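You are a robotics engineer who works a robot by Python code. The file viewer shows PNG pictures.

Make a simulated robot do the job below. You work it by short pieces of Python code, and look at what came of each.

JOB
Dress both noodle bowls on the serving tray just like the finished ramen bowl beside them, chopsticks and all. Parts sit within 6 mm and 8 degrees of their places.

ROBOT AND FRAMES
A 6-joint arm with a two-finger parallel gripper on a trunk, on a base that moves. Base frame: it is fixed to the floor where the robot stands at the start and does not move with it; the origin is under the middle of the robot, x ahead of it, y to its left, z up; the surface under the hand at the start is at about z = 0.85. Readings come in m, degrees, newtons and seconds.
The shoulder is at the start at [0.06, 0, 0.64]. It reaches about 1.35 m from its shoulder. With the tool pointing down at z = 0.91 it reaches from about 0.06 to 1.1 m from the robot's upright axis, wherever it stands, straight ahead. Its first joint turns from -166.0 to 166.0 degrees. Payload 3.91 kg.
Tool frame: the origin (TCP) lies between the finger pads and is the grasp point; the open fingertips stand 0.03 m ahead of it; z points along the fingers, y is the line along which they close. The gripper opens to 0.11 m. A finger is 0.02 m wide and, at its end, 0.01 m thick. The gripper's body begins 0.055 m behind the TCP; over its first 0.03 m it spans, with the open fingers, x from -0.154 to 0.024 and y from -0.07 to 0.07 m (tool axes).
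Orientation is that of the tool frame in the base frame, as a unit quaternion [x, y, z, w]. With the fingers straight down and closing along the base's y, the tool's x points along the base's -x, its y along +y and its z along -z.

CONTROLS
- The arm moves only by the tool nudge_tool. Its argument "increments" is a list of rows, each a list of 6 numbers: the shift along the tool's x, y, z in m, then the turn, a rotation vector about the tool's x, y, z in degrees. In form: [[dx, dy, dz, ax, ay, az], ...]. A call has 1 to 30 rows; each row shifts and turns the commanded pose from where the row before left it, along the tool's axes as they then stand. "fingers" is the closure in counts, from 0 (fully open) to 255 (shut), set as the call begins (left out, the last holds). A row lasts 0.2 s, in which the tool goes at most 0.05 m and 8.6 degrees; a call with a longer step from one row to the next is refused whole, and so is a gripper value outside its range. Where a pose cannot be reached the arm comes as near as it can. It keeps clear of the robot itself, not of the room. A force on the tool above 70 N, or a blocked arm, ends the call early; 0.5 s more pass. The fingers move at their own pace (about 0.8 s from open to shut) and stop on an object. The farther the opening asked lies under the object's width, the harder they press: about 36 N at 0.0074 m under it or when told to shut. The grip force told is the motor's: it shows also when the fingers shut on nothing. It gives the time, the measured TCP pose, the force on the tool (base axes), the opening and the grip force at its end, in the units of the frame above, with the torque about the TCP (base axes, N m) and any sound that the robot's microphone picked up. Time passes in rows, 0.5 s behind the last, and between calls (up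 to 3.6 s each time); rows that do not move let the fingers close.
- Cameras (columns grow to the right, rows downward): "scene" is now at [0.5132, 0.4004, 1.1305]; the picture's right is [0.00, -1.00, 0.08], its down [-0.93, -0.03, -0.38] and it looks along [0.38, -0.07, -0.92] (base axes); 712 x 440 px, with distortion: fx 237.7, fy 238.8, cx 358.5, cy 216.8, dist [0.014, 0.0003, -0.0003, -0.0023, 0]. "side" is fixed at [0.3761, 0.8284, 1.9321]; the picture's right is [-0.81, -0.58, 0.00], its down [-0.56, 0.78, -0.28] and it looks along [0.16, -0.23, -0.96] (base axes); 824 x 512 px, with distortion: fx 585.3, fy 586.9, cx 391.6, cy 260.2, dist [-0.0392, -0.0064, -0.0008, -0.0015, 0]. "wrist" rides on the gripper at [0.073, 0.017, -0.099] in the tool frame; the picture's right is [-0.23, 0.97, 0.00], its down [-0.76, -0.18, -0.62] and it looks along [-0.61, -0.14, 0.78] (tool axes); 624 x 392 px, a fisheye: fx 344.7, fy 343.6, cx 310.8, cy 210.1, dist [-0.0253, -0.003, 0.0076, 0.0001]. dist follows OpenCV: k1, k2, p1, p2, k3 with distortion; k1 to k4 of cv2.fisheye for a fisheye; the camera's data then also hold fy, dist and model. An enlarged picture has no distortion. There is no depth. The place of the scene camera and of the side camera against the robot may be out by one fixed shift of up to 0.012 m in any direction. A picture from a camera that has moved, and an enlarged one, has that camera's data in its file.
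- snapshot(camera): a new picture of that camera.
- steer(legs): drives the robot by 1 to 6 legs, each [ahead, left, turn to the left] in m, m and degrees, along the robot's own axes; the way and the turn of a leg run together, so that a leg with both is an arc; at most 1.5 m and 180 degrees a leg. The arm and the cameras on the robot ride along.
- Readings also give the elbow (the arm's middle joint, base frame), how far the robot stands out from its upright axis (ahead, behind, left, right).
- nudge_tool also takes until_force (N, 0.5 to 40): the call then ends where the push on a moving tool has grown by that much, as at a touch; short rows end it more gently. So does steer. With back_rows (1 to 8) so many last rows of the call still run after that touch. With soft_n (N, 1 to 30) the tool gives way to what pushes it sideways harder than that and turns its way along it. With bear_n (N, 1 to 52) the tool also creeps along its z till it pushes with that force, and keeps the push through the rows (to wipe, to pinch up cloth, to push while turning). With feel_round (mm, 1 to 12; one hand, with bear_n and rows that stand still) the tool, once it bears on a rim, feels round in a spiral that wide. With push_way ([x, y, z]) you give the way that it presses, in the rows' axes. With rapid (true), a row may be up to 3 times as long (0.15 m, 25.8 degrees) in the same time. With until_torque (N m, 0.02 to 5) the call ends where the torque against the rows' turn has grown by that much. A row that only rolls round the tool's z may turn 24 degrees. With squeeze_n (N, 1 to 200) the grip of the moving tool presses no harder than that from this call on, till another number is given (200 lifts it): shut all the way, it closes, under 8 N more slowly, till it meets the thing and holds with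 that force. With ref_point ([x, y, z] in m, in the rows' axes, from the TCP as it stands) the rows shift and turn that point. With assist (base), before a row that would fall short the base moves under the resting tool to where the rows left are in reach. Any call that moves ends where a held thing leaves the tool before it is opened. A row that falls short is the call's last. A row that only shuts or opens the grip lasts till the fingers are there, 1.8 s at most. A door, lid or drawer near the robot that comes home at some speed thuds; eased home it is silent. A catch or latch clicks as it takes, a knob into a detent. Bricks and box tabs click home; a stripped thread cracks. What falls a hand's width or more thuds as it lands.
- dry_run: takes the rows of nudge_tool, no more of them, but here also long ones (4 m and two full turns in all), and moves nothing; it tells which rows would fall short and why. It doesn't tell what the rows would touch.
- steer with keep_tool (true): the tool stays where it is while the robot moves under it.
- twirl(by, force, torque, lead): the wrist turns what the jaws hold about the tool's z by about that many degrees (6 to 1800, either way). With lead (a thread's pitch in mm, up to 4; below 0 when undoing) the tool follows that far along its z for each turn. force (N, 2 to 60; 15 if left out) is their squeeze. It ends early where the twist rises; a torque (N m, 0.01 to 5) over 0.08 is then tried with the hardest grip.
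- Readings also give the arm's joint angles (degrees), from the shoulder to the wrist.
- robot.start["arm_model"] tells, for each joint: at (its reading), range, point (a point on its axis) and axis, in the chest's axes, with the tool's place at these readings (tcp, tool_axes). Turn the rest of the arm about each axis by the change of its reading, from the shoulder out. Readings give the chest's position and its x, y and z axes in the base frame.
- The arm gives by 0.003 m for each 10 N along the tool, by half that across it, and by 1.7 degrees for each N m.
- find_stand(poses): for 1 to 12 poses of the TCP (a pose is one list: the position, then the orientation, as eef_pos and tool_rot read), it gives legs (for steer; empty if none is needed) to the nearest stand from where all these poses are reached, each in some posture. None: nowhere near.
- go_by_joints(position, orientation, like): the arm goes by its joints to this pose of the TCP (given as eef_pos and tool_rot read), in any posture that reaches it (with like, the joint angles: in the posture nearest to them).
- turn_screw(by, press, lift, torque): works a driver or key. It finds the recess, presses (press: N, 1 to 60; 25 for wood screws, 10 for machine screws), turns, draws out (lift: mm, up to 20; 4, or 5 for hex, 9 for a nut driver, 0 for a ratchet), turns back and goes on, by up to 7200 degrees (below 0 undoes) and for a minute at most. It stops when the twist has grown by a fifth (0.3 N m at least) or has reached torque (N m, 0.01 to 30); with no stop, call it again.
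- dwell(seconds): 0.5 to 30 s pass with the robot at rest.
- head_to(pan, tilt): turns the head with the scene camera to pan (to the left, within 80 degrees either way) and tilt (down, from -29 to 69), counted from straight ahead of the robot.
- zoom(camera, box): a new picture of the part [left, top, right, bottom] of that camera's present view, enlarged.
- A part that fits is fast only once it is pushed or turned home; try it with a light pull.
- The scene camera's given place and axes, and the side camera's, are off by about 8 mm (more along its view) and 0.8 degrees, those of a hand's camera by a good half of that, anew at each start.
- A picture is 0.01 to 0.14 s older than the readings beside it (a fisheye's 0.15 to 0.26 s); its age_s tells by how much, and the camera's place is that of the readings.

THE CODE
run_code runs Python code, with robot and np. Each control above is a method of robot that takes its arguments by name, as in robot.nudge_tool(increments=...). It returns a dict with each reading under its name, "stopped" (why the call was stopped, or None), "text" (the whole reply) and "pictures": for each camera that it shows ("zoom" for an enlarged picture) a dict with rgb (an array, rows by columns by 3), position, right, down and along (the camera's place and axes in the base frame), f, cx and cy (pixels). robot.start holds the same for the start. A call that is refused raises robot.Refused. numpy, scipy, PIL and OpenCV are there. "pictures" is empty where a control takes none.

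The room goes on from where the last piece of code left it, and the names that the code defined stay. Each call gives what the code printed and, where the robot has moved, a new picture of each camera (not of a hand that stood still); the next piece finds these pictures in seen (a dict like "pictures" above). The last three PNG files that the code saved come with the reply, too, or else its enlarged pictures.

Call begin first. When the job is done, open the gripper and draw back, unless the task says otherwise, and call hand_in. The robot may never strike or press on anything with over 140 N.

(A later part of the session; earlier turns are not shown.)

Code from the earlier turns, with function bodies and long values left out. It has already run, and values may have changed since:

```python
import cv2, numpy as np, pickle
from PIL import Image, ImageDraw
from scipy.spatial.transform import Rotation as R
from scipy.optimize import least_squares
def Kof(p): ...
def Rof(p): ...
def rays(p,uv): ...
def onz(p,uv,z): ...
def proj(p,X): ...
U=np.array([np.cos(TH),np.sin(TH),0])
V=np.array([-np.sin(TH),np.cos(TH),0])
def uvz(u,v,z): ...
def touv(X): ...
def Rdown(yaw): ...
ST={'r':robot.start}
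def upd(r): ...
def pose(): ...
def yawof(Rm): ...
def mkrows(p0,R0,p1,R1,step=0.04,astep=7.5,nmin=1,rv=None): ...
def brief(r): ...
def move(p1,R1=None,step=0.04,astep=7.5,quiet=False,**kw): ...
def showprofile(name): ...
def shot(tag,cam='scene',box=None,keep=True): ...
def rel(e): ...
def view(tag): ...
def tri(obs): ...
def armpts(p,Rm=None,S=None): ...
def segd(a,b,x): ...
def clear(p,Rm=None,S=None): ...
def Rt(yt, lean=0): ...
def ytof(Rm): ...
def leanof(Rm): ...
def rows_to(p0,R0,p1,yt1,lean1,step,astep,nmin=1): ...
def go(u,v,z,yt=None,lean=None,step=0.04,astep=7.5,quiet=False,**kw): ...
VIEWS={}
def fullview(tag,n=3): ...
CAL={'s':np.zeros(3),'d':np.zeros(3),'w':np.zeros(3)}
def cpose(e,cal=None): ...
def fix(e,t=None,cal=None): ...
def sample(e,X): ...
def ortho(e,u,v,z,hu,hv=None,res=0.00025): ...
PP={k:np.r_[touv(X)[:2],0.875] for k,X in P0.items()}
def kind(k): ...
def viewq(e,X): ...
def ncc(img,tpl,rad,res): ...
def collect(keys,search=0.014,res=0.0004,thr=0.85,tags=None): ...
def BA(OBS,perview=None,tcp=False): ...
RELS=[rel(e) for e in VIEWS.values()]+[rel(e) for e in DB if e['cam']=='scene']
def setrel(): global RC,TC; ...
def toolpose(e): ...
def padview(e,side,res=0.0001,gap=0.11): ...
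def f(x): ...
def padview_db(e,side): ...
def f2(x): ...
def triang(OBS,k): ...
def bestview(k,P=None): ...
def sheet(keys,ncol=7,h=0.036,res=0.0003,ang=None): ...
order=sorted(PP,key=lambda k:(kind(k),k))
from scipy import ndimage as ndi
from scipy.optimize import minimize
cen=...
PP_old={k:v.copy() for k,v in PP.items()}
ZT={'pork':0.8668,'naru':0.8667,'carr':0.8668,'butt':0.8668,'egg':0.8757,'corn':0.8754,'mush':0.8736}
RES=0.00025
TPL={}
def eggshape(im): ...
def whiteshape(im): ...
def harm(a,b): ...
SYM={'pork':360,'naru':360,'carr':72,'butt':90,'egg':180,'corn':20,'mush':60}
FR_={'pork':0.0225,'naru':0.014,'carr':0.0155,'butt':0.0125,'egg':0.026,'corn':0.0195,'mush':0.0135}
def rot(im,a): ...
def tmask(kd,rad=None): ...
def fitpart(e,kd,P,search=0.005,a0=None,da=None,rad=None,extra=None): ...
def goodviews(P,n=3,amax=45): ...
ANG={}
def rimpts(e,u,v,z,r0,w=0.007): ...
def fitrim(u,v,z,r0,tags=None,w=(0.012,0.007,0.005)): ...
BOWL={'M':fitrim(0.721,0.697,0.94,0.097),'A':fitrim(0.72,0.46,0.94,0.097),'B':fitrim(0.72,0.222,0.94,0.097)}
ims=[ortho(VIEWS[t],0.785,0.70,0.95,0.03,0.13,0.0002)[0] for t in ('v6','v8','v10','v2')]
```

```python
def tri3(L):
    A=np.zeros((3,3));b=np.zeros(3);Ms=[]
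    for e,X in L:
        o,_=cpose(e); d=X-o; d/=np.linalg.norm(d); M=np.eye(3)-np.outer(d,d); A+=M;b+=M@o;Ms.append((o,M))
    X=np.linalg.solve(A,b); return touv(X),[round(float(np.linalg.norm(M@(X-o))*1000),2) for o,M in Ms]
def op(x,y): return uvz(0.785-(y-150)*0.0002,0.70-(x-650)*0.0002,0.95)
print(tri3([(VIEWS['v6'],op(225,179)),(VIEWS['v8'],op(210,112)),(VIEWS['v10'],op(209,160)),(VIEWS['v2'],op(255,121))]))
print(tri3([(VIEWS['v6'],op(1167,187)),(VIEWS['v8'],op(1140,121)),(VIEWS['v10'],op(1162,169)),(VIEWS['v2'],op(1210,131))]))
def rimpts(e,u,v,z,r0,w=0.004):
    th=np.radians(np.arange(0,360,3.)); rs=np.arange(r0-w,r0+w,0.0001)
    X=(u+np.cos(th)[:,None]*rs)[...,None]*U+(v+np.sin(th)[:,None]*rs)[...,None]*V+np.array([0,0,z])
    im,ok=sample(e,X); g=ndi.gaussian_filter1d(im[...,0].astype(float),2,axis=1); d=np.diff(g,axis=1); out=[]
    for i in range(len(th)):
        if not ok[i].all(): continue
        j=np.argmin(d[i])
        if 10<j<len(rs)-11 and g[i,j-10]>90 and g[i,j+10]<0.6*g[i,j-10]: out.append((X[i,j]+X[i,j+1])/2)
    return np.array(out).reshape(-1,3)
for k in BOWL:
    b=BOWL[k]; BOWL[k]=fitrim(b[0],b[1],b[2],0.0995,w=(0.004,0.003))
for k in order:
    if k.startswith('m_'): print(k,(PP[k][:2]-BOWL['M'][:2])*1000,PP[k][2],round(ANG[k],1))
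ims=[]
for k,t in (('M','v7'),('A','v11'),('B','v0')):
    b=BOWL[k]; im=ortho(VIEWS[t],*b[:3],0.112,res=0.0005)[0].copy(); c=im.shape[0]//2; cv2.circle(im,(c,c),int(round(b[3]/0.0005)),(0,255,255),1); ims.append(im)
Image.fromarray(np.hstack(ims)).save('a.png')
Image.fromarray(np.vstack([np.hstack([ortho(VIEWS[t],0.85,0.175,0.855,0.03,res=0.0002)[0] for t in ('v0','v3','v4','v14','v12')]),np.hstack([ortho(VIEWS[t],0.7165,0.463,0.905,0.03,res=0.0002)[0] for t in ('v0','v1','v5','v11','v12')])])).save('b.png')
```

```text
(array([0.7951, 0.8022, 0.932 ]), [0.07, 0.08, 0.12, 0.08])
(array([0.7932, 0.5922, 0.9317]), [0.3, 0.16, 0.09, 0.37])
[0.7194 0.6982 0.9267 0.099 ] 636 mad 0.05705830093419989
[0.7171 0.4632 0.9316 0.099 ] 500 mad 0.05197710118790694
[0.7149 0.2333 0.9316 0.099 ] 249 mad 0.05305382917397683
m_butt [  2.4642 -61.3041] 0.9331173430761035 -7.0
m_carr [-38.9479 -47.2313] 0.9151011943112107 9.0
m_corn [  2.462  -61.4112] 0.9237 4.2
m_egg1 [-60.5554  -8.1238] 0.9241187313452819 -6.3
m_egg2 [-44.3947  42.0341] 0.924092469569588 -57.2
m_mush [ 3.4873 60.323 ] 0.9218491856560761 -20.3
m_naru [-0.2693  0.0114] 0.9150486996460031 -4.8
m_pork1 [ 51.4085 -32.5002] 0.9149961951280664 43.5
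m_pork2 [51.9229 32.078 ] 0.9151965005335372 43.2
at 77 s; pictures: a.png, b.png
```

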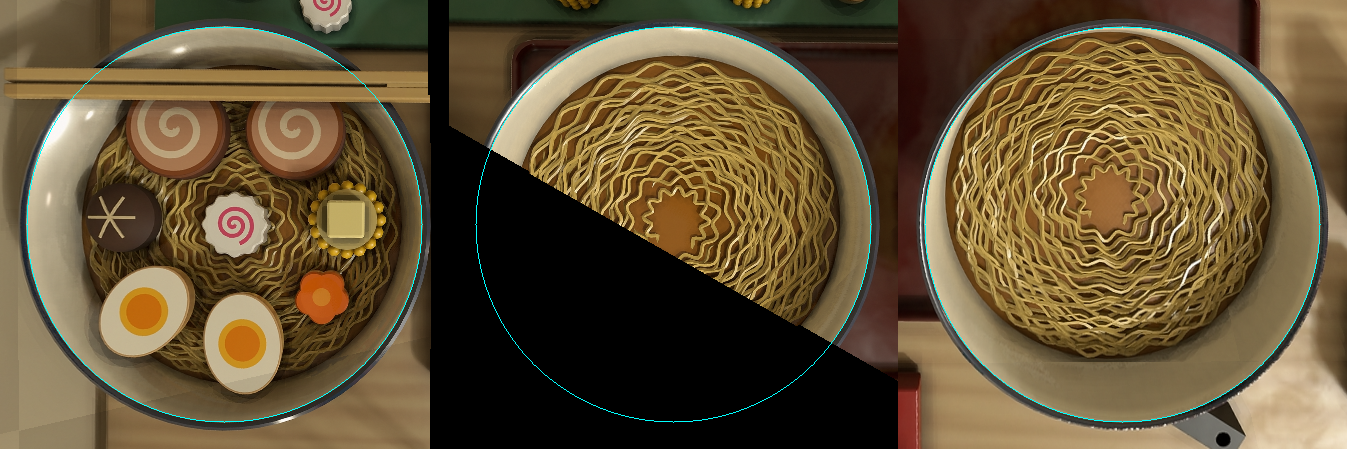

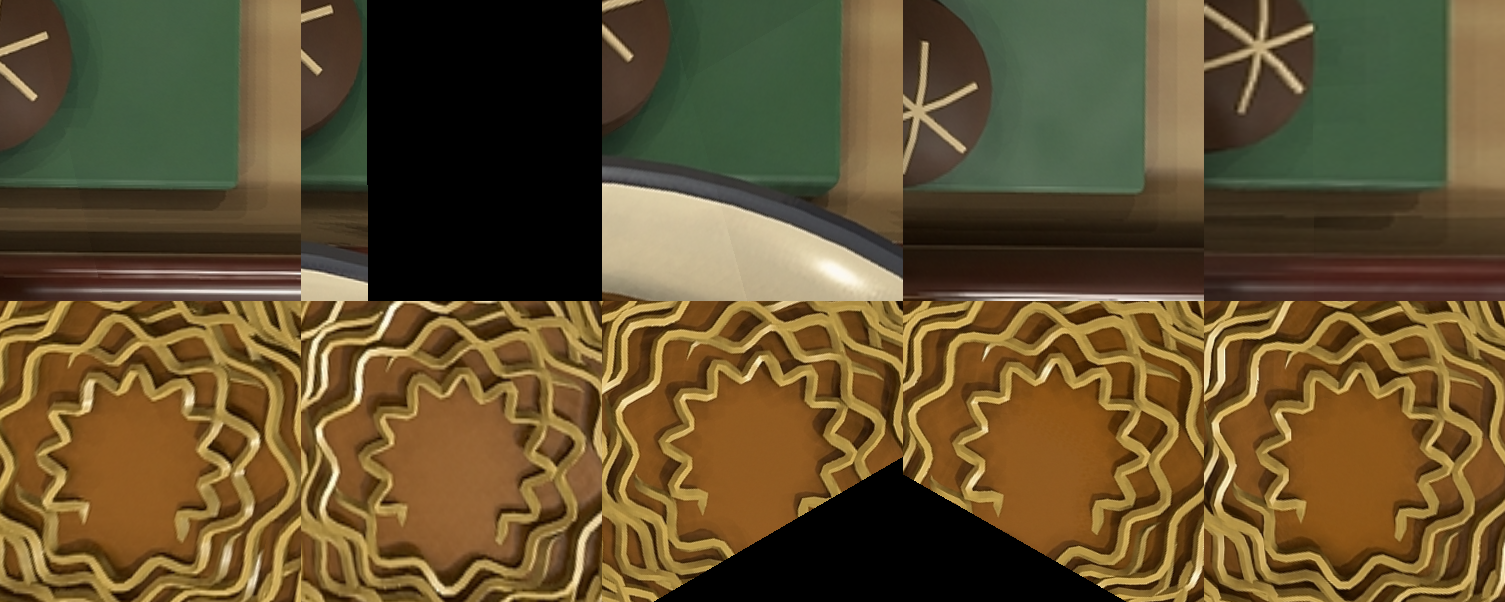

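```python
def toolplane(e,x,res=0.0001,yr=(-0.08,0.08),zr=(0.04,-0.01),raw=False):
    p,Rm=toolpose(e)
    zz=np.arange(zr[0],zr[1],-res); yy=np.arange(yr[0],yr[1],res)
    X=np.stack(np.broadcast_arrays(x,yy[None,:],zz[:,None]),-1); Xw=Rm.apply(X.reshape(-1,3)).reshape(X.shape)+p
    if raw:
        w=e['wrist']; q=proj(w,Xw.reshape(-1,3)).astype(np.float32).reshape(X.shape[:2]+(2,)); im=cv2.remap(w['rgb'],q[...,0],q[...,1],cv2.INTER_CUBIC)
    else: im=sample(e,Xw)[0].copy()
    for y in np.arange(yr[0],yr[1],0.005): j=int((y-yr[0])/res); cv2.line(im,(j,0),(j,2000),(255,255,0) if abs(round(y*1000))%10==0 else (90,90,255),1); cv2.putText(im,'%d'%round(y*1000),(j,12),0,0.35,(255,255,255))
    for z in np.arange(zr[0],zr[1],-0.01): j=int((zr[0]-z)/res); cv2.line(im,(0,j),(3000,j),(255,255,0),1); cv2.putText(im,'%d'%round(z*1000),(0,j),0,0.35,(255,255,255))
    return im
Image.fromarray(np.vstack([toolplane(VIEWS['v7'],-0.009,res=0.00015,yr=(-0.085,0.085)),toolplane(VIEWS['v7'],0.009,res=0.00015,yr=(-0.085,0.085),zr=(0.04,-0.05),raw=True)])).save('a.png')
b=BOWL['A']; ims=[]
for t in ('v1','v12'):
    im=ortho(VIEWS[t],b[0],b[1],0.908,0.11,res=0.0003)[0].copy(); c=im.shape[0]//2
    for rr in (0.085,0.09): cv2.circle(im,(c,c),int(rr/0.0003),(0,255,255),1)
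    ims.append(im)
Image.fromarray(np.hstack(ims)).save('b.png')
def tpx(L): 
    X,e=tri([(fix(a),uv) for a,uv in L]); return touv(X),e
print('back-left table corner',tpx([(VIEWS['v2'],(133,274)),(VIEWS['v7'],(58,248)),(VIEWS['v3'],(211,376))]))
ims=[]
for t in ('v2','v7','v5'):
    ims.append(ortho(VIEWS[t],1.06,0.82,0.85,0.11,res=0.0005)[0])
Image.fromarray(np.hstack(ims)).save('c.png')
```

```text
back-left table corner (array([1.0982, 0.8203, 0.8443]), [1.3, 2.1, 2.0])
at 77 s; pictures: a.png, b.png, c.png
```

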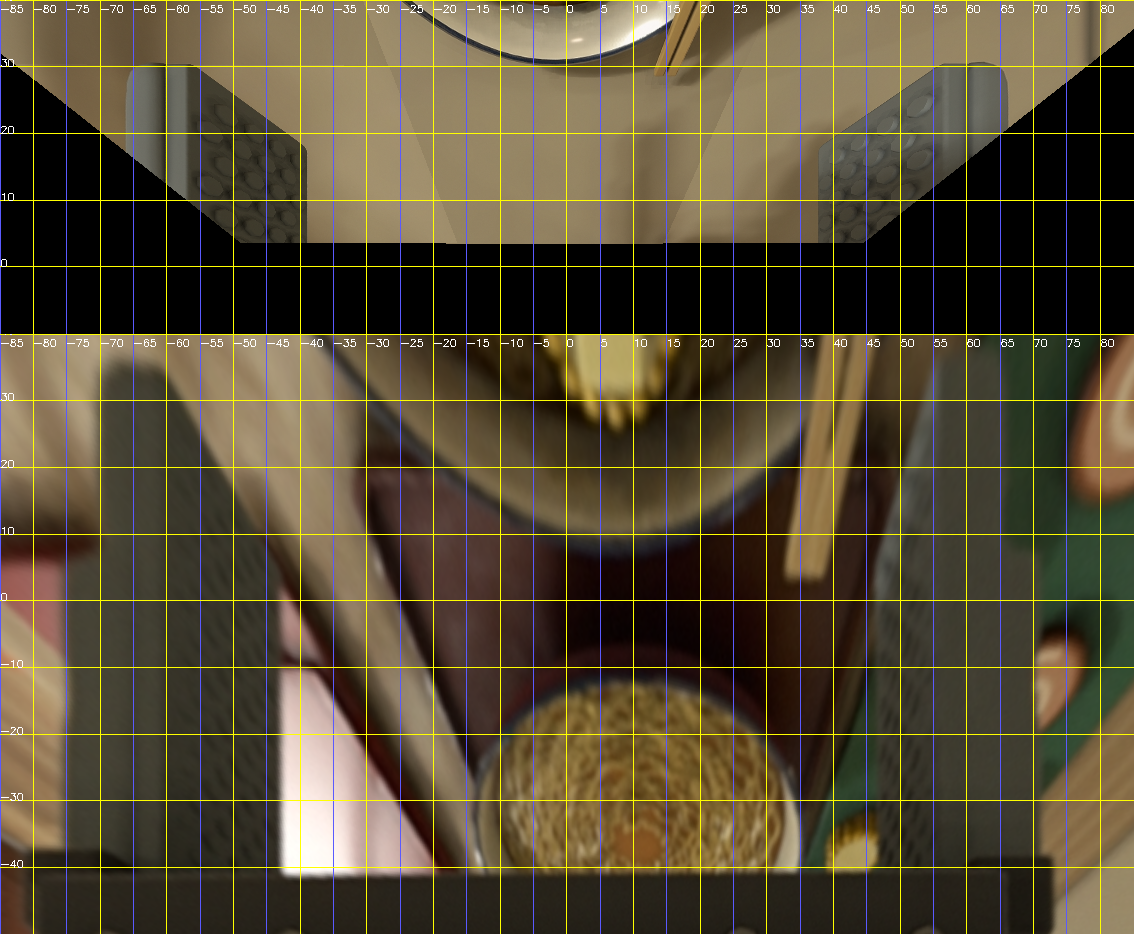

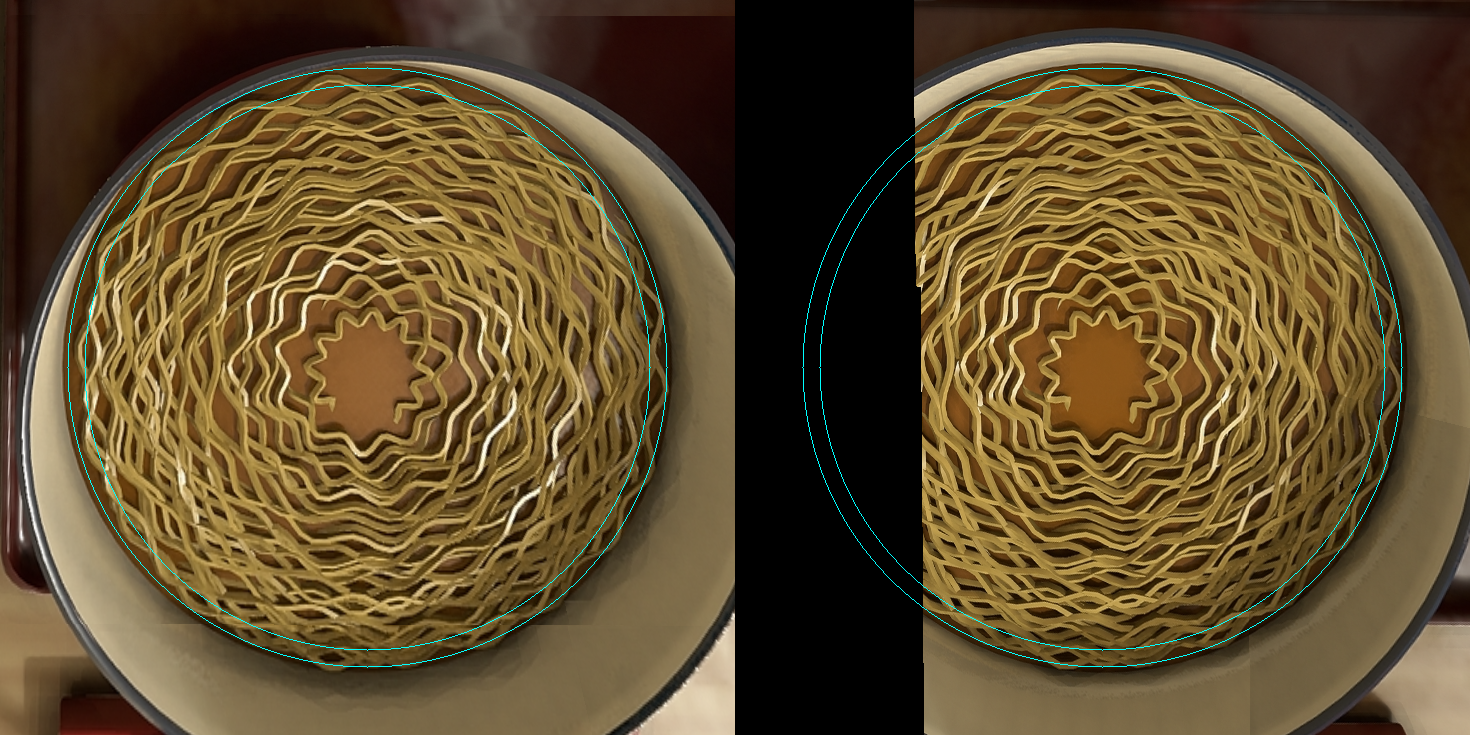

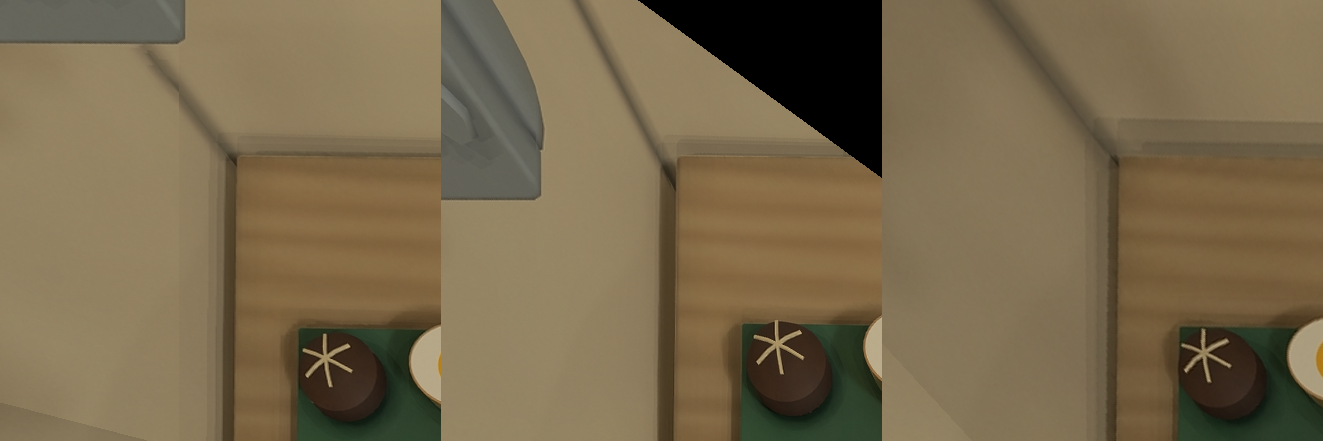

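```python
import itertools
LAY={k[2:]:dict(off=(PP[k][:2]-BOWL['M'][:2]),ang=ANG[k]) for k in PP if k.startswith('m_')}
RP={'pork':0.027,'naru':0.0178,'carr':0.0147,'corn':0.0202,'mush':0.0183,'butt':0.0125}
def outline(kd,c,ang):
    t=np.radians(np.arange(0,360,5.))
    if kd=='egg':
        a=np.radians(ang+13.7); l=0.0258*np.cos(t); w=0.0201*np.sin(t)
        return np.c_[c[0]+l*np.cos(a)-w*np.sin(a),c[1]+l*np.sin(a)+w*np.cos(a)]
    return np.c_[c[0]+RP[kd]*np.cos(t),c[1]+RP[kd]*np.sin(t)]
HW={'pork':0.027,'naru':0.0178,'carr':0.0142,'corn':0.0202,'mush':0.0183,'butt':0.009,'egg':0.0201}
def fclear(c,psi,hw,others,margin=0.0025,shift=0.0,wall=None):
    a=np.radians(psi); y=np.array([np.cos(a),np.sin(a)]); x=np.array([-y[1],y[0]]); c=c+x*shift; best=1
    for s in (1,-1):
        lo,hi=hw,hw+margin+0.0105
        for O in others:
            py=s*((O-c)@y); px=(O-c)@x
            dy=np.maximum(lo-py,py-hi); dx=np.abs(px)-0.01
            d=np.where((dx<0)&(dy<0),np.maximum(dx,dy),np.hypot(np.maximum(dx,0),np.maximum(dy,0))); best=min(best,d.min())
        if wall:
            for sx in (1,-1): best=min(best,wall-np.linalg.norm(c+s*hi*y+sx*0.01*x))
    return best
OUT={k:outline(kind(k),v['off'],v['ang']) for k,v in LAY.items()}
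ring=['pork1','pork2','mush','egg2','egg1','carr','corn']
from functools import lru_cache
@lru_cache(None)
def bestdir(k,done):
    v=LAY[k]; kd=kind(k)
    if kd=='egg': cand=[(v['ang']+13.7+90,s) for s in (-0.004,0,0.004)]
    else: cand=[(p,0) for p in np.arange(0,180,3.)]
    return max((fclear(v['off'],p,HW[kd],[OUT[o] for o in done],shift=s,wall=0.0905),p,s) for p,s in cand)
res=[]
for perm in itertools.permutations(ring):
    cs=[]
    for i,k in enumerate(perm):
        j=ring.index(k); nb=tuple(sorted(o for o in perm[:i] if o in (ring[j-1],ring[(j+1)%7],ring[j-2],ring[(j+2)%7])))
        cs.append(bestdir(k,nb))
    res.append((tuple(sorted(round(c[0],4) for c in cs)),perm,cs))
res.sort(key=lambda r:r[0],reverse=True)
for r_ in res[:4]: print([(k,round(c[0]*1000,1),round(float(c[1])),c[2]) for k,c in zip(r_[1],r_[2])])
print({k:(v['off']*1000,round(v['ang'],1)) for k,v in LAY.items()})
```

```text
[('egg1', np.float64(15.6), 97, -0.004), ('carr', np.float64(4.9), 171, 0), ('corn', np.float64(3.4), 21, 0), ('pork1', np.float64(3.6), 66, 0), ('pork2', np.float64(5.3), 129, 0), ('mush', np.float64(5.4), 18, 0), ('egg2', np.float64(2.1), 47, 0.004)]
[('pork1', np.float64(8.8), 57, 0), ('pork2', np.float64(5.3), 129, 0), ('mush', np.float64(5.4), 18, 0), ('egg1', np.float64(15.6), 97, -0.004), ('egg2', np.float64(2.1), 47, 0.004), ('corn', np.float64(4.4), 165, 0), ('carr', np.float64(1.5), 51, 0)]
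[('pork1', np.float64(8.8), 57, 0), ('pork2', np.float64(5.3), 129, 0), ('mush', np.float64(5.4), 18, 0), ('egg1', np.float64(15.6), 97, -0.004), ('corn', np.float64(4.4), 165, 0), ('egg2', np.float64(2.1), 47, 0.004), ('carr', np.float64(1.5), 51, 0)]
[('pork1', np.float64(8.8), 57, 0), ('pork2', np.float64(5.3), 129, 0), ('mush', np.float64(5.4), 18, 0), ('egg1', np.float64(15.6), 97, -0.004), ('corn', np.float64(4.4), 165, 0), ('carr', np.float64(1.5), 51, 0), ('egg2', np.float64(2.1), 47, 0.004)]
{'pork1': (array([ 51.4085, -32.5002]), 43.5), 'pork2': (array([51.9229, 32.078 ]), 43.2), 'corn': (array([  2.462 , -61.4112]), 4.2), 'carr': (array([-38.9479, -47.2313]), 9.0), 'naru': (array([-0.2693,  0.0114]), -4.8), 'egg1': (array([-60.5554,  -8.1238]), -6.3), 'egg2': (array([-44.3947,  42.0341]), -57.2), 'mush': (array([ 3.4873, 60.323 ]), -20.3), 'butt': (array([  2.4642, -61.3041]), -7.0)}
at 77 s; pictures: none, as the robot has not moved
```

```python
def lobes(kd,thr):
    T=TPL[kd].astype(float); c=T.shape[0]//2; th=np.radians(np.arange(360.)); rs=np.arange(0.006,0.026,0.0001)
    Y=c-np.cos(th)[:,None]*rs/RES; X=c-np.sin(th)[:,None]*rs/RES
    g=ndi.map_coordinates(T[...,0],[Y,X],order=1); r=np.array([rs[np.nonzero(row>thr)[0].max()] for row in g])
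    F=np.fft.rfft(r)/180; n=np.argmax(np.abs(F[3:40]))+3
    print(kd,'n',n,'mean r',r.mean(),'min',r.min(),'max',r.max(),'amp',abs(F[n]),'lobe dir',np.degrees(-np.angle(F[n]))/n,'centre off',F[1].real,-F[1].imag); return r
rr={kd:lobes(kd,t) for kd,t in (('carr',110),('naru',100),('corn',90),('butt',110),('pork',75))}
BOARD=[k for k in PP if not k.startswith('m_')]
def boardclear(k,psi,margin=0.005,shift=0,present=None):
    present=present or BOARD
    return fclear(PP[k][:2],psi,HW[kind(k)],[outline(kind(o),PP[o],ANG[o]) for o in present if o!=k],margin=margin,shift=shift)
for k in BOARD: print(k,PP[k][:2],round(ANG[k],1),[int(round(boardclear(k,p)*1000)) for p in range(0,180,15)])
```

```text
carr n 3 mean r 0.0145552777777778 min 0.012200000000000016 max 0.025900000000000055 amp 0.0015334228076108538 lobe dir -0.5461588344855776 centre off 0.0016033432903498417 -7.691017372928169e-06
naru n 12 mean r 0.016859166666666696 min 0.015900000000000025 max 0.017900000000000034 amp 0.0007357982312312936 lobe dir 4.3613057403639806 centre off 0.00016868314993943534 3.661925981808214e-05
corn n 16 mean r 0.018953611111111147 min 0.015200000000000024 max 0.02030000000000004 amp 0.0013005332016617984 lobe dir -4.665392369890005 centre off 0.0002586200592363745 0.00028683252769765325
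butt n 4 mean r 0.010045555555555566 min 0.008800000000000007 max 0.012200000000000016 amp 0.0013507899902288113 lobe dir -38.136848821683806 centre off -5.3144289650057253e-05 0.0001441469782737086
pork n 3 mean r 0.025882500000000055 min 0.02570000000000005 max 0.025900000000000055 amp 1.6185161485177344e-05 lobe dir -10.016060513373146 centre off -2.1440405544752864e-05 -2.4453025404535915e-05
pork1 [0.9328 0.1953] -131.2 [6, 11, 20, 18, 11, 9, 10, 10, 15, 10, 6, 7]
pork2 [0.9394 0.2746] 0.0 [7, 9, 17, 18, 11, 8, 9, 8, 15, 15, 8, 8]
mush1 [0.8676 0.2133] -0.0 [5, 8, 14, 22, 21, 20, 21, 20, 13, 7, 6, 7]
naru1 [0.8717 0.2859] 0.0 [8, 8, 12, 16, 12, 11, 12, 11, 14, 11, 7, 8]
butt1 [0.9437 0.3383] -0.0 [15, 15, 10, 7, 6, 7, 7, 6, 8, 12, 15, 16]
egg1 [0.9574 0.3897] 0.0 [26, 24, 15, 7, 4, 5, 4, 7, 13, 12, 14, 21]
egg2 [0.8794 0.3517] -4.4 [16, 18, 24, 17, 11, 7, 8, 7, 8, 14, 16, 17]
carr1 [0.9713 0.4443] -20.4 [4, 3, 3, 6, 4, 5, 4, 4, 8, 10, 5, 2]
butt2 [0.9255 0.4417] 35.1 [7, 6, 5, 8, 7, 8, 8, 7, 8, 10, 6, 5]
corn1 [0.8745 0.4158] -3.6 [10, 8, 9, 8, 11, 7, 8, 7, 8, 13, 21, 17]
pork3 [0.9342 0.5013] 143.8 [8, 17, 25, 14, 6, 5, 5, 6, 10, 4, 5, 4]
corn2 [0.8739 0.5328] 0.0 [6, 12, 12, 11, 12, 11, 15, 14, 7, 4, 5, 4]
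carr2 [0.9768 0.604 ] 0.0 [4, 4, 3, 6, 12, 19, 24, 25, 20, 13, 7, 3]
pork4 [0.916  0.5952] 54.9 [4, 4, 5, 12, 12, 12, 18, 14, 13, 13, 14, 5]
egg3 [0.965  0.6838] 66.7 [20, 24, 25, 16, 11, 10, 11, 10, 14, 19, 20, 19]
naru2 [0.872  0.6548] -4.4 [24, 20, 12, 7, 7, 7, 6, 11, 13, 13, 13, 17]
egg4 [0.8968 0.7165] 51.3 [19, 23, 18, 12, 12, 13, 12, 17, 22, 19, 19, 19]
mush2 [0.97   0.7482] 16.3 [21, 22, 20, 11, 5, 4, 5, 4, 8, 15, 23, 24]
at 77 s; pictures: none, as the robot has not moved
```

```python
r5=np.minimum(rr['carr'],0.015); T=TPL['carr'].astype(float); c=T.shape[0]//2; th=np.radians(np.arange(360.)); rs=np.arange(0.006,0.018,0.0001)
g=ndi.map_coordinates(T[...,0],[c-np.cos(th)[:,None]*rs/RES,c-np.sin(th)[:,None]*rs/RES],order=1); r5=np.array([rs[np.nonzero(row>120)[0].max()] for row in g])
F=np.fft.rfft(r5)/180; print('carrot lobe',np.degrees(-np.angle(F[5]))/5,r5.min(),r5.max(),F[1]*1000)
ZB=0.857; ZN=0.9102
def exact(add=True):
    e=shot('x',keep=False)
    if add and ST.get('lastt')!=ST['r']['t']:
        ST['lastt']=ST['r']['t']; RELS.append(rel(e))
    p,Rm=toolpose(e); return p,Rm,e
def show(tag=''):
    p,Rm,e=exact(); z=Rm.as_matrix()[:,2]; r=ST['r']
    print(tag,'uvz',touv(p),'yt %.2f lean %.2f'%(ytof(Rm),leanof(Rm)),'roll %.2f'%np.degrees(np.arcsin(Rm.as_matrix()[2,1])),'F',r['wrist_force'],'gap',r['finger_gap'],'gf',r['grasp_force'],'j7',r['joint angles'][6],'t',r['t'],('STOP '+str(r['stopped'])) if r['stopped'] else '')
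def cnt(gap): return int(round(np.clip(255*(1-gap/0.11),0,255)))
def mv(u,v,z,yt,lean=0,step=0.04,astep=7.5,tail=0,nmin=1,minclear=0.085,**kw):
    p0,R0,_=exact(); p1=uvz(u,v,z)
    c=clear(p1,Rt(yt,lean)); assert c is not None and c[0]>minclear and c[1]>0.09,('clearance',c)
    S=touv(np.array(ST['r']['chest position'])); az=np.degrees(np.arctan2(v-S[1],u-S[0])); assert abs(yt-az)<157,('yaw range',yt,az)
    rows=rows_to(p0,R0,p1,yt,lean,step,astep,nmin)+[[0.]*6]*tail
    while rows:
        r=upd(robot.nudge_tool(increments=rows[:30],**kw)); rows=rows[30:]
        if r['stopped']: print('STOPPED',r['text']); break
    if 'out of reach' in r['text']: print([l for l in r['text'].split('\n') if 'reach' in l])
    return r
def look(P,h=0.04):
    e=shot('l',keep=False); X=uvz(*P)
    q=proj(fix(e),[X+a*h*U+b*h*V for a in(-1,1) for b in(-1,1)])
    box=[max(0,q[:,0].min()),max(0,q[:,1].min()),min(711,q[:,0].max()),min(439,q[:,1].max())]
    e['tiles']=[robot.zoom(camera='scene',box=[int(b) for b in box])['pictures']['zoom']]
    return e
def azof(u,v):
    S=touv(np.array(ST['r']['chest position'])); return np.degrees(np.arctan2(v-S[1],u-S[0]))
def wrap(a,m=360): return (a+m/2)%m-m/2
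def options(k,slot,bowl,psi):
    kd=kind(k); out=[]; tu,tv=BOWL[bowl][:2]+LAY[slot]['off']
    for j in range(int(360/SYM[kd])):
        D=wrap(LAY[slot]['ang']-ANG[k]+j*SYM[kd])
        for yp in (wrap(psi-90),wrap(psi+90)):
            yk=wrap(yp-D)
            if abs(yk-azof(*PP[k][:2]))<150 and abs(yp-azof(tu,tv))<150: out.append((round(abs(yk)+0.3*abs(yp),1),round(yk,1),round(yp,1),round(boardclear(k,yk+90)*1000,1)))
    return [tuple(float(x) for x in o) for o in sorted(out)[:4]]
PSI={'egg1':97.4,'carr':171,'corn':21,'pork1':66,'pork2':129,'mush':18,'egg2':46.5,'naru':90,'butt':0}
for k in BOARD:
    for slot in LAY:
        if kind(slot)==kind(k): print(k,slot,options(k,slot,'A' if PP[k][1]>0.44 else 'B',PSI[slot]))
k='egg2'; mv(*PP[k][:2],0.985,-80.7,fingers=cnt(0.052)); show()
```

```text
carrot lobe 26.53325252840296 0.011900000000000015 0.014700000000000024 (-0.031672314888461464+0.03257570992418668j)
pork1 pork1 []
pork1 pork2 [(86.9, 44.6, -141.0, 10.4), (147.1, -135.4, 39.0, 10.4)]
pork2 pork1 [(74.7, -67.5, -24.0, 12.9)]
pork2 pork2 [(15.9, -4.2, 39.0, 8.8)]
mush1 mush [(29.9, 8.3, -72.0, 19.9), (40.7, 8.3, 108.0, 19.9), (73.3, -51.7, -72.0, 18.0), (84.1, -51.7, 108.0, 18.0)]
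naru1 naru [(4.8, 4.8, 0.0, 11.6)]
butt1 butt [(34.0, 7.0, -90.0, 5.7), (34.0, 7.0, 90.0, 5.7), (110.0, -83.0, -90.0, 14.2), (110.0, -83.0, 90.0, 14.2)]
egg1 egg1 [(15.9, 13.7, 7.4, 6.6), (65.5, 13.7, -172.6, 6.6)]
egg1 egg2 [(26.8, 13.7, -43.5, 6.6)]
egg2 egg1 [(11.4, 9.2, 7.4, 8.2), (61.0, 9.2, -172.6, 8.2)]
egg2 egg2 [(22.3, 9.2, -43.5, 8.2)]
carr1 carr [(44.7, -20.4, 81.0, 4.4), (45.3, 15.6, -99.0, 4.2), (75.9, 51.6, 81.0, 8.5), (86.1, -56.4, -99.0, 4.0)]
butt2 butt [(69.1, 42.1, -90.0, 11.4), (69.1, 42.1, 90.0, 11.4), (74.9, -47.9, -90.0, 7.2), (74.9, -47.9, 90.0, 7.2)]
corn1 corn [(23.9, 3.2, -69.0, 8.4), (36.5, 3.2, 111.0, 8.4), (37.5, -16.8, -69.0, 7.5), (43.9, 23.2, -69.0, 7.2)]
pork3 pork1 [(83.5, 76.3, -24.0, 4.2)]
pork3 pork2 [(82.7, -40.4, -141.0, 11.1), (151.3, 139.6, 39.0, 11.1)]
corn2 corn [(27.5, 6.8, -69.0, 17.6), (33.9, -13.2, -69.0, 11.5), (40.1, 6.8, 111.0, 17.6), (46.5, -13.2, 111.0, 11.5)]
carr2 carr [(24.3, 0.0, 81.0, 24.1), (65.7, -36.0, -99.0, 9.5), (65.7, 36.0, -99.0, 17.4), (96.3, -72.0, 81.0, 3.9)]
pork4 pork1 [(19.8, -12.6, -24.0, 12.4)]
pork4 pork2 [(62.4, 50.7, 39.0, 12.6), (171.6, -129.3, -141.0, 12.6)]
egg3 egg1 [(82.6, 80.4, 7.4, 18.6), (101.8, -99.6, 7.4, 18.6)]
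egg3 egg2 [(93.4, 80.4, -43.5, 18.6), (112.7, -99.6, -43.5, 18.6), (121.3, 80.4, 136.5, 18.6), (140.6, -99.6, 136.5, 18.6)]
naru2 naru [(0.4, 0.4, 0.0, 6.4)]
egg4 egg1 [(67.2, 64.9, 7.4, 19.5), (117.3, -115.1, 7.4, 19.5)]
egg4 egg2 [(78.0, 64.9, -43.5, 19.5), (105.9, 64.9, 136.5, 19.5), (128.1, -115.1, -43.5, 19.5), (156.0, -115.1, 136.5, 19.5)]
mush2 mush [(46.2, 24.6, -72.0, 5.6), (57.0, -35.4, -72.0, 6.9), (57.0, 24.6, 108.0, 5.6), (67.8, -35.4, 108.0, 6.9)]
 uvz [0.8785 0.3505 0.9833] yt -80.79 lean -0.10 roll 0.25 F [0.1, -0.3, -0.3] gap 0.0524 gf 0.1 j7 71.7 t 80.1
at 80 s; pictures: scene, wrist, side
```

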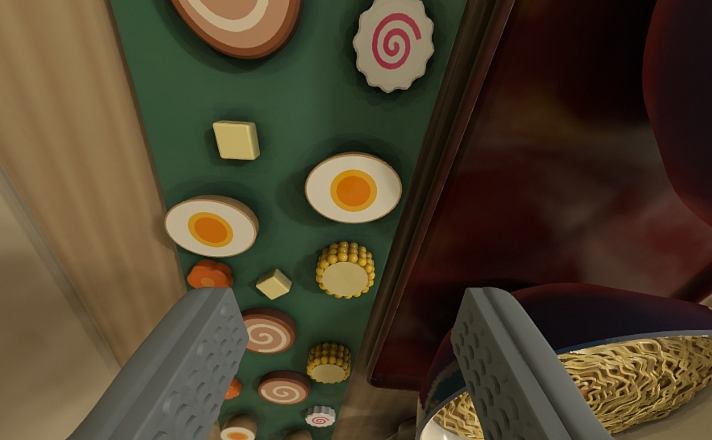

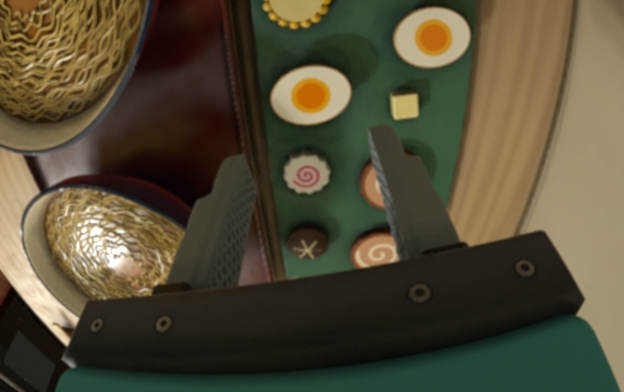

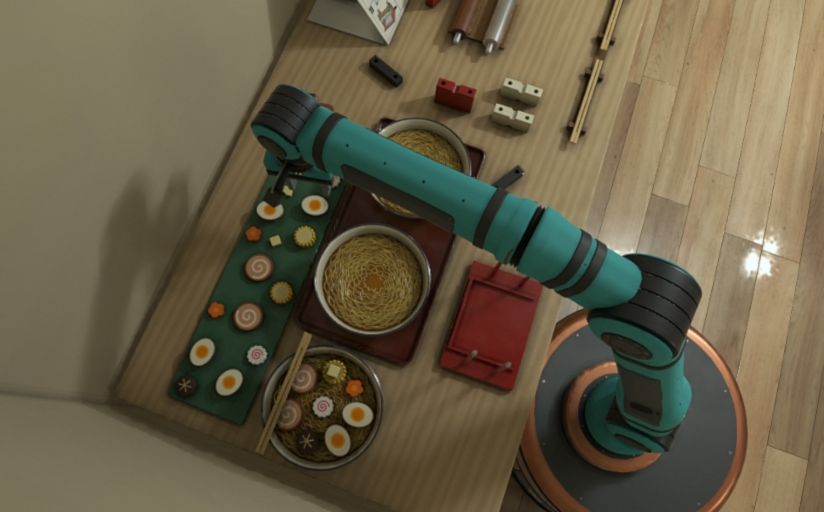

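```python
SYM['corn']=22.5
print('carr',[(p,round(1000*fclear(LAY['carr']['off'],p,0.0142,[OUT['egg1']],wall=0.0905),1)) for p in (179.5,143.5,35.5,171)])
k='egg2'; mv(*PP[k][:2],0.985,9.2); show()
e=look(PP[k]); print(fitpart(e,'egg',PP[k]),PP[k],ANG[k])
mv(*PP[k][:2],0.985,9.2); show()
r=upd(robot.nudge_tool(increments=[[0.]*6])); show('zero')
mv(*PP[k][:2],0.93,9.2,step=0.02,tail=1); show()
mv(*PP[k][:2],0.93,9.2); show()
e=look(PP[k]); print(fitpart(e,'egg',PP[k]),PP[k],ANG[k])
```

```text
carr [(179.5, np.float64(3.1)), (143.5, np.float64(-2.6)), (35.5, np.float64(0.4)), (171, np.float64(4.9))]
 uvz [0.8794 0.3518 0.9847] yt 9.37 lean 0.16 roll -0.07 F [0.2, -1.2, -0.1] gap 0.0524 gf 0.1 j7 -18.3 t 82.9 
(array([0.8792, 0.3516, 0.8757]), -4.159671138322718, 0.973107099533081) [0.8794 0.3517 0.8757] -4.449549357561063
 uvz [0.8784 0.3512 0.9856] yt 9.31 lean -0.30 roll -0.01 F [-0.6, -0.3, -0.8] gap 0.0524 gf 0.1 j7 -18.4 t 83.6 
zero uvz [0.8785 0.3512 0.9854] yt 9.30 lean -0.29 roll -0.01 F [-0.2, 0.6, 0.9] gap 0.0524 gf 0.1 j7 -18.4 t 83.8 
 uvz [0.8798 0.3513 0.9302] yt 9.28 lean 0.33 roll 0.05 F [0.0, -0.2, 0.0] gap 0.0524 gf 0.0 j7 -18.3 t 85.2 
 uvz [0.8795 0.3516 0.9304] yt 9.29 lean -0.09 roll 0.09 F [-0.5, 0.4, 0.6] gap 0.0524 gf 0.0 j7 -18.4 t 85.6 
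(array([0.8789, 0.3516, 0.8757]), -3.475478436211608, 0.9643679261207581) [0.8794 0.3517 0.8757] -4.449549357561063
at 86 s; pictures: scene, wrist, side, 234_zoom.png, 247_zoom.png
```

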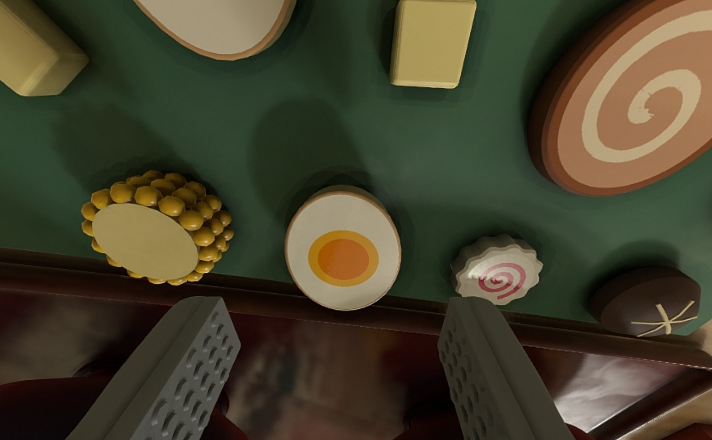

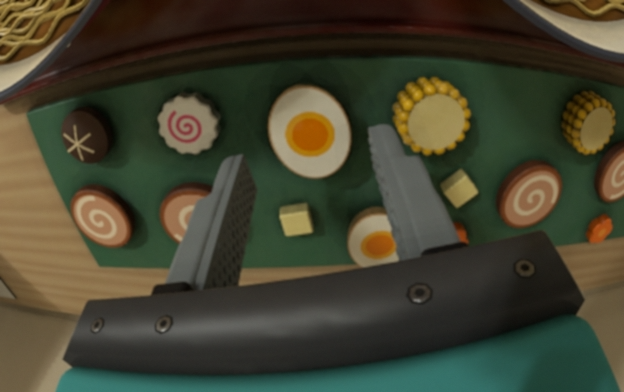

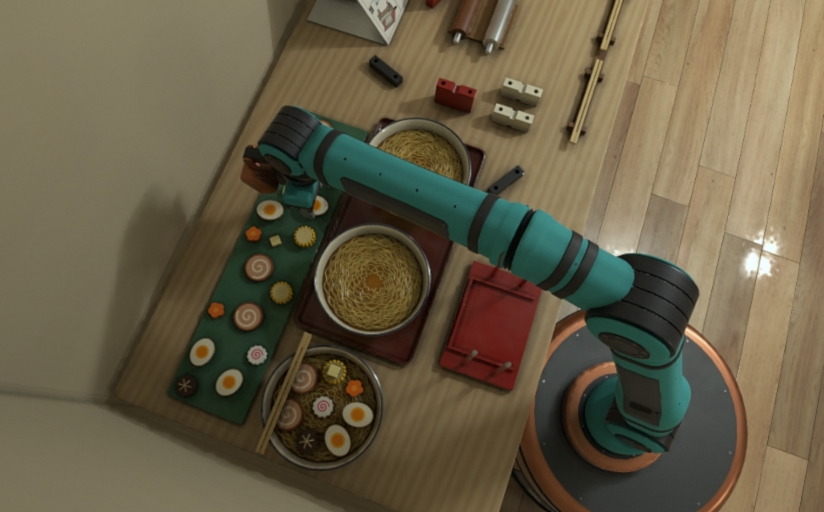

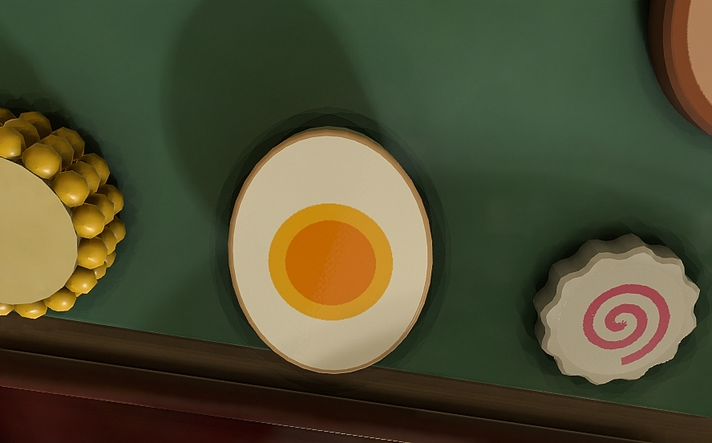

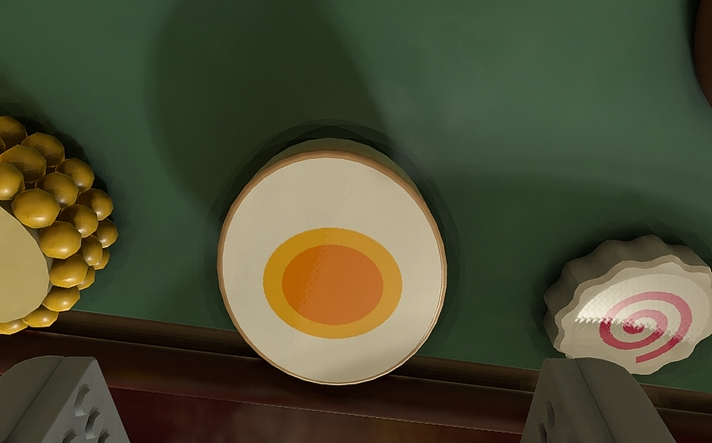

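```python
r=mv(*PP[k][:2],0.892,9.3,step=0.01,until_force=5); show()
r=upd(robot.nudge_tool(increments=[[0.]*6],fingers=255,squeeze_n=8)); show('closed'); print(r['text'])
```

```text
uvz [0.8798 0.3513 0.8925] yt 9.29 lean -0.09 roll 0.10 F [0.0, -0.1, -0.4] gap 0.0524 gf 0.1 j7 -18.4 t 88.2 
closed uvz [0.88   0.3516 0.8926] yt 8.90 lean 0.10 roll -0.20 F [-0.6, 0.0, 0.7] gap 0.0391 gf 5.6 j7 -17.8 t 89.3 
t: 89.3
eef_pos: [0.7492, 0.5807, 0.8924]
tool_rot: [-0.216, 0.976, -0.002, -0.001]
wrist_force: [-0.6, 0.0, 0.7]
mean force: [-0.27, -0.18, 0.12]
wrist_torque: [-0.01, -0.01, 0.03]
finger_gap: 0.0391
grasp_force: 5.6
joint angles: [26.3, 20.7, 0.0, 82.2, -0.2, 76.9, -17.8]
elbow: [0.206, 0.5144, 1.1788]
joints allow a turn about the tool's z of: [190.0, -150.0]
robot x, y, heading: [-0.0984, 0.4505, 33.3]
stands out: [0.891, 0.305, 0.305, 0.416]
chest position: [-0.0434, 0.484, 0.6394]
chest axes: [[0.8357, 0.5492, -0.0044], [-0.5492, 0.8357, 0.0017], [0.0046, 0.001, 1.0]]
head pan, tilt: [0.0, 29.9]
at 89 s; pictures: scene, wrist, side
```

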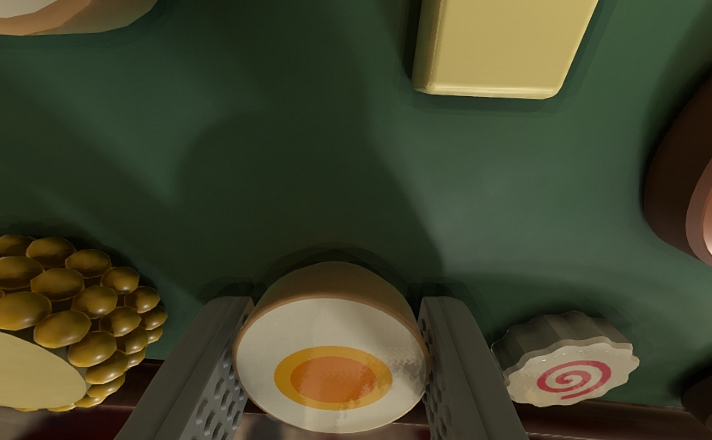

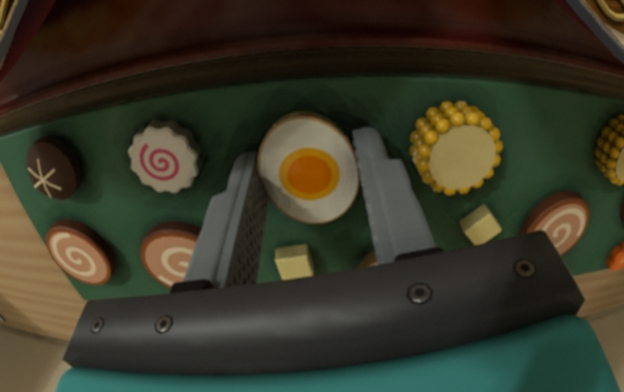

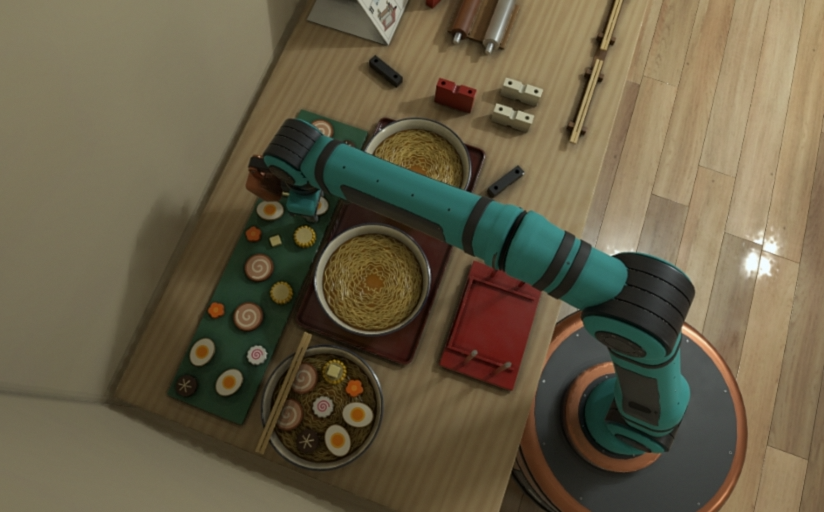

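```python
GP=dict(zip(('p','R'),exact()[:2]))
r=mv(*PP[k][:2],0.905,9.3,step=0.01); r=mv(*PP[k][:2],0.99,9.3,step=0.03); show('lifted')
WR=[rel(e['wrist']) for e in VIEWS.values()]
WC={'t':np.mean([a for a,b in WR],0),'R':R.concatenate([b for a,b in WR]).mean()}
def wcam(w,p,Rm,wc=None):
    wc=wc or WC; Rc=(Rm*wc['R']).as_matrix()
    q={k_:w[k_] for k_ in ('f','cx','cy','fy','dist','model','rgb') if k_ in w}
    # pre-compensate so that fix() returns this pose
    R0=Rc@R.from_rotvec(CAL['w']).as_matrix().T; o=p+Rm.apply(wc['t'])-CAL['s']-R0@CAL['d']
    q.update(position=o,right=R0[:,0],down=R0[:,1],along=R0[:,2]); return q
WOBS=[]
for t,e in VIEWS.items():
    p,Rm=toolpose(e); w=wcam(e['wrist'],p,Rm)
    for kk in PP:
        if kind(kk) not in('egg','pork','naru'): continue
        X=uvz(*PP[kk]); dist,ang,q=viewq(w,X)
        if ang<45 and 30<q[0]<595 and 25<q[1]<215 and not(130<q[0]<215 and q[1]>150) and not(410<q[0]<560 and q[1]>95) and not kk.startswith('m_pork'):
            P,a,s_=fitpart(w,kind(kk),PP[kk],search=0.012,a0=ANG[kk],da=3)
            if s_>0.8:
                o,Rc=cpose(w); c=Rc.T@(uvz(*P)-o); WOBS.append((Rm.inv().apply(X-p),c/np.linalg.norm(c)))
Xs=np.array([a for a,b in WOBS]); Cs=np.array([b for a,b in WOBS])
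s=least_squares(lambda x:(np.cross(Xs-WC['t']-x[:3],(WC['R']*R.from_rotvec(x[3:])).apply(Cs))*1000).ravel(),np.zeros(6),loss='soft_l1',f_scale=0.3,x_scale=1e-3)
print(len(WOBS),s.x[:3]*1000,np.degrees(s.x[3:]),np.std(s.fun))
WC={'t':WC['t']+s.x[:3],'R':WC['R']*R.from_rotvec(s.x[3:])}
```

```text
lifted uvz [0.8784 0.3524 0.9898] yt 9.41 lean 0.28 roll -0.04 F [0.5, 0.0, 0.1] gap 0.0391 gf 5.8 j7 -18.4 t 91.3 
48 [-1.2591  0.9569 -0.2567] [ 0.0356 -0.1567  0.2649] 1.434481764498531
at 91 s; pictures: scene, wrist, side
```

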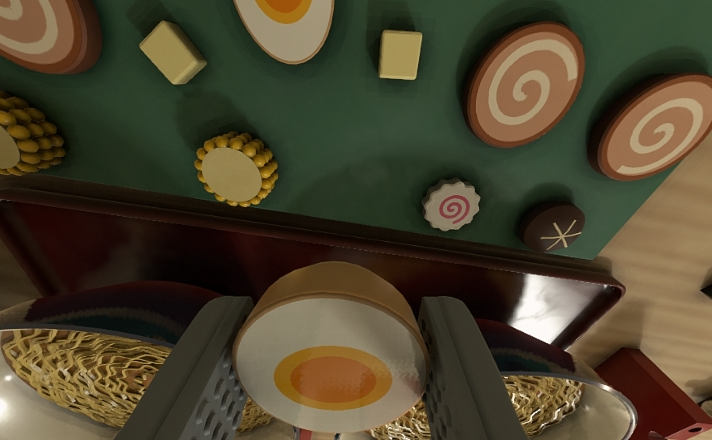

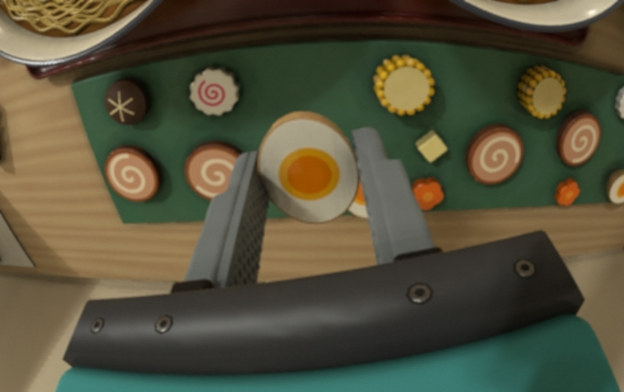

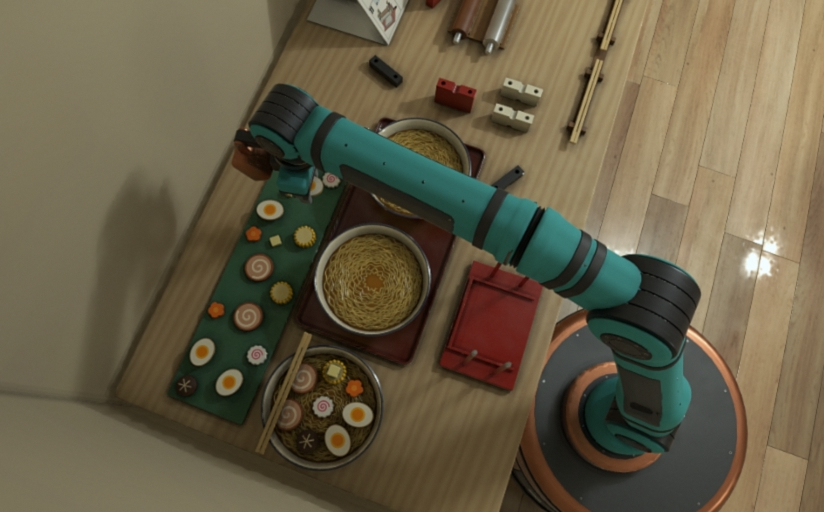

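```python
print(np.round(np.linalg.norm(s.fun.reshape(-1,3),axis=1),1))
def inhand(k,Pexp,aexp,save=None,rad=None):
    p,Rm,e=exact(); w=wcam(robot.snapshot(camera='wrist')['pictures']['wrist'],p,Rm)
    q=proj(w if False else fix(w),uvz(*Pexp))[0]
    z=robot.zoom(camera='wrist',box=[int(q[0]-90),int(q[1]-80),int(q[0]+90),int(q[1]+80)])['pictures']['zoom']
    w['tiles']=[z]
    a=fitpart(e,kind(k),Pexp,search=0.005,a0=aexp,da=9,rad=rad); b=fitpart(w,kind(k),Pexp,search=0.005,a0=aexp,da=9,rad=rad)
    X,er=tri3([(e,uvz(*a[0])),(w,uvz(*b[0]))])
    print('in hand: scene',np.round((a[0]-Pexp)[:2]*1000,1),'%.1f %.2f'%(a[1]-aexp,a[2]),'wrist',np.round((b[0]-Pexp)[:2]*1000,1),'%.1f %.2f'%(b[1]-aexp,b[2]),'tri',np.round((X-Pexp)*1000,1),er)
    if save: Image.fromarray(np.hstack([ortho(c_,*Pexp,0.035,res=0.0002)[0] for c_ in (e,w)])).save(save)
    return a,b,X
def carried(k):
    p,Rm,_=exact(); X=p+Rm.apply(GP['R'].inv().apply(uvz(*PP[k])-GP['p'])); return touv(X),ANG[k]+wrap(ytof(Rm)-ytof(GP['R']))
inhand(k,*carried(k),save='a.png')
```

```text
[0.7 0.8 0.7 1.4 1.4 1.6 1.7 1.8 1.  1.1 6.  6.2 5.8 0.6 0.4 1.  0.4 0.5 0.6 4.2 0.7 3.6 4.  2.1 2.6 1.  2.1 2.3 1.5 1.7 2.2 0.1 0.6 3.9 4.8 7.1 0.2 0.2 0.2
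 0.3 0.7 1.  0.7 0.6 0.6 0.4 0.6 0.6]
in hand: scene [-1.  -0.1] 2.6 0.79 wrist [0.5 0.2] 2.3 0.85 tri [0.2 0.1 0.5] [0.14, 0.14]
at 91 s; pictures: a.png
```

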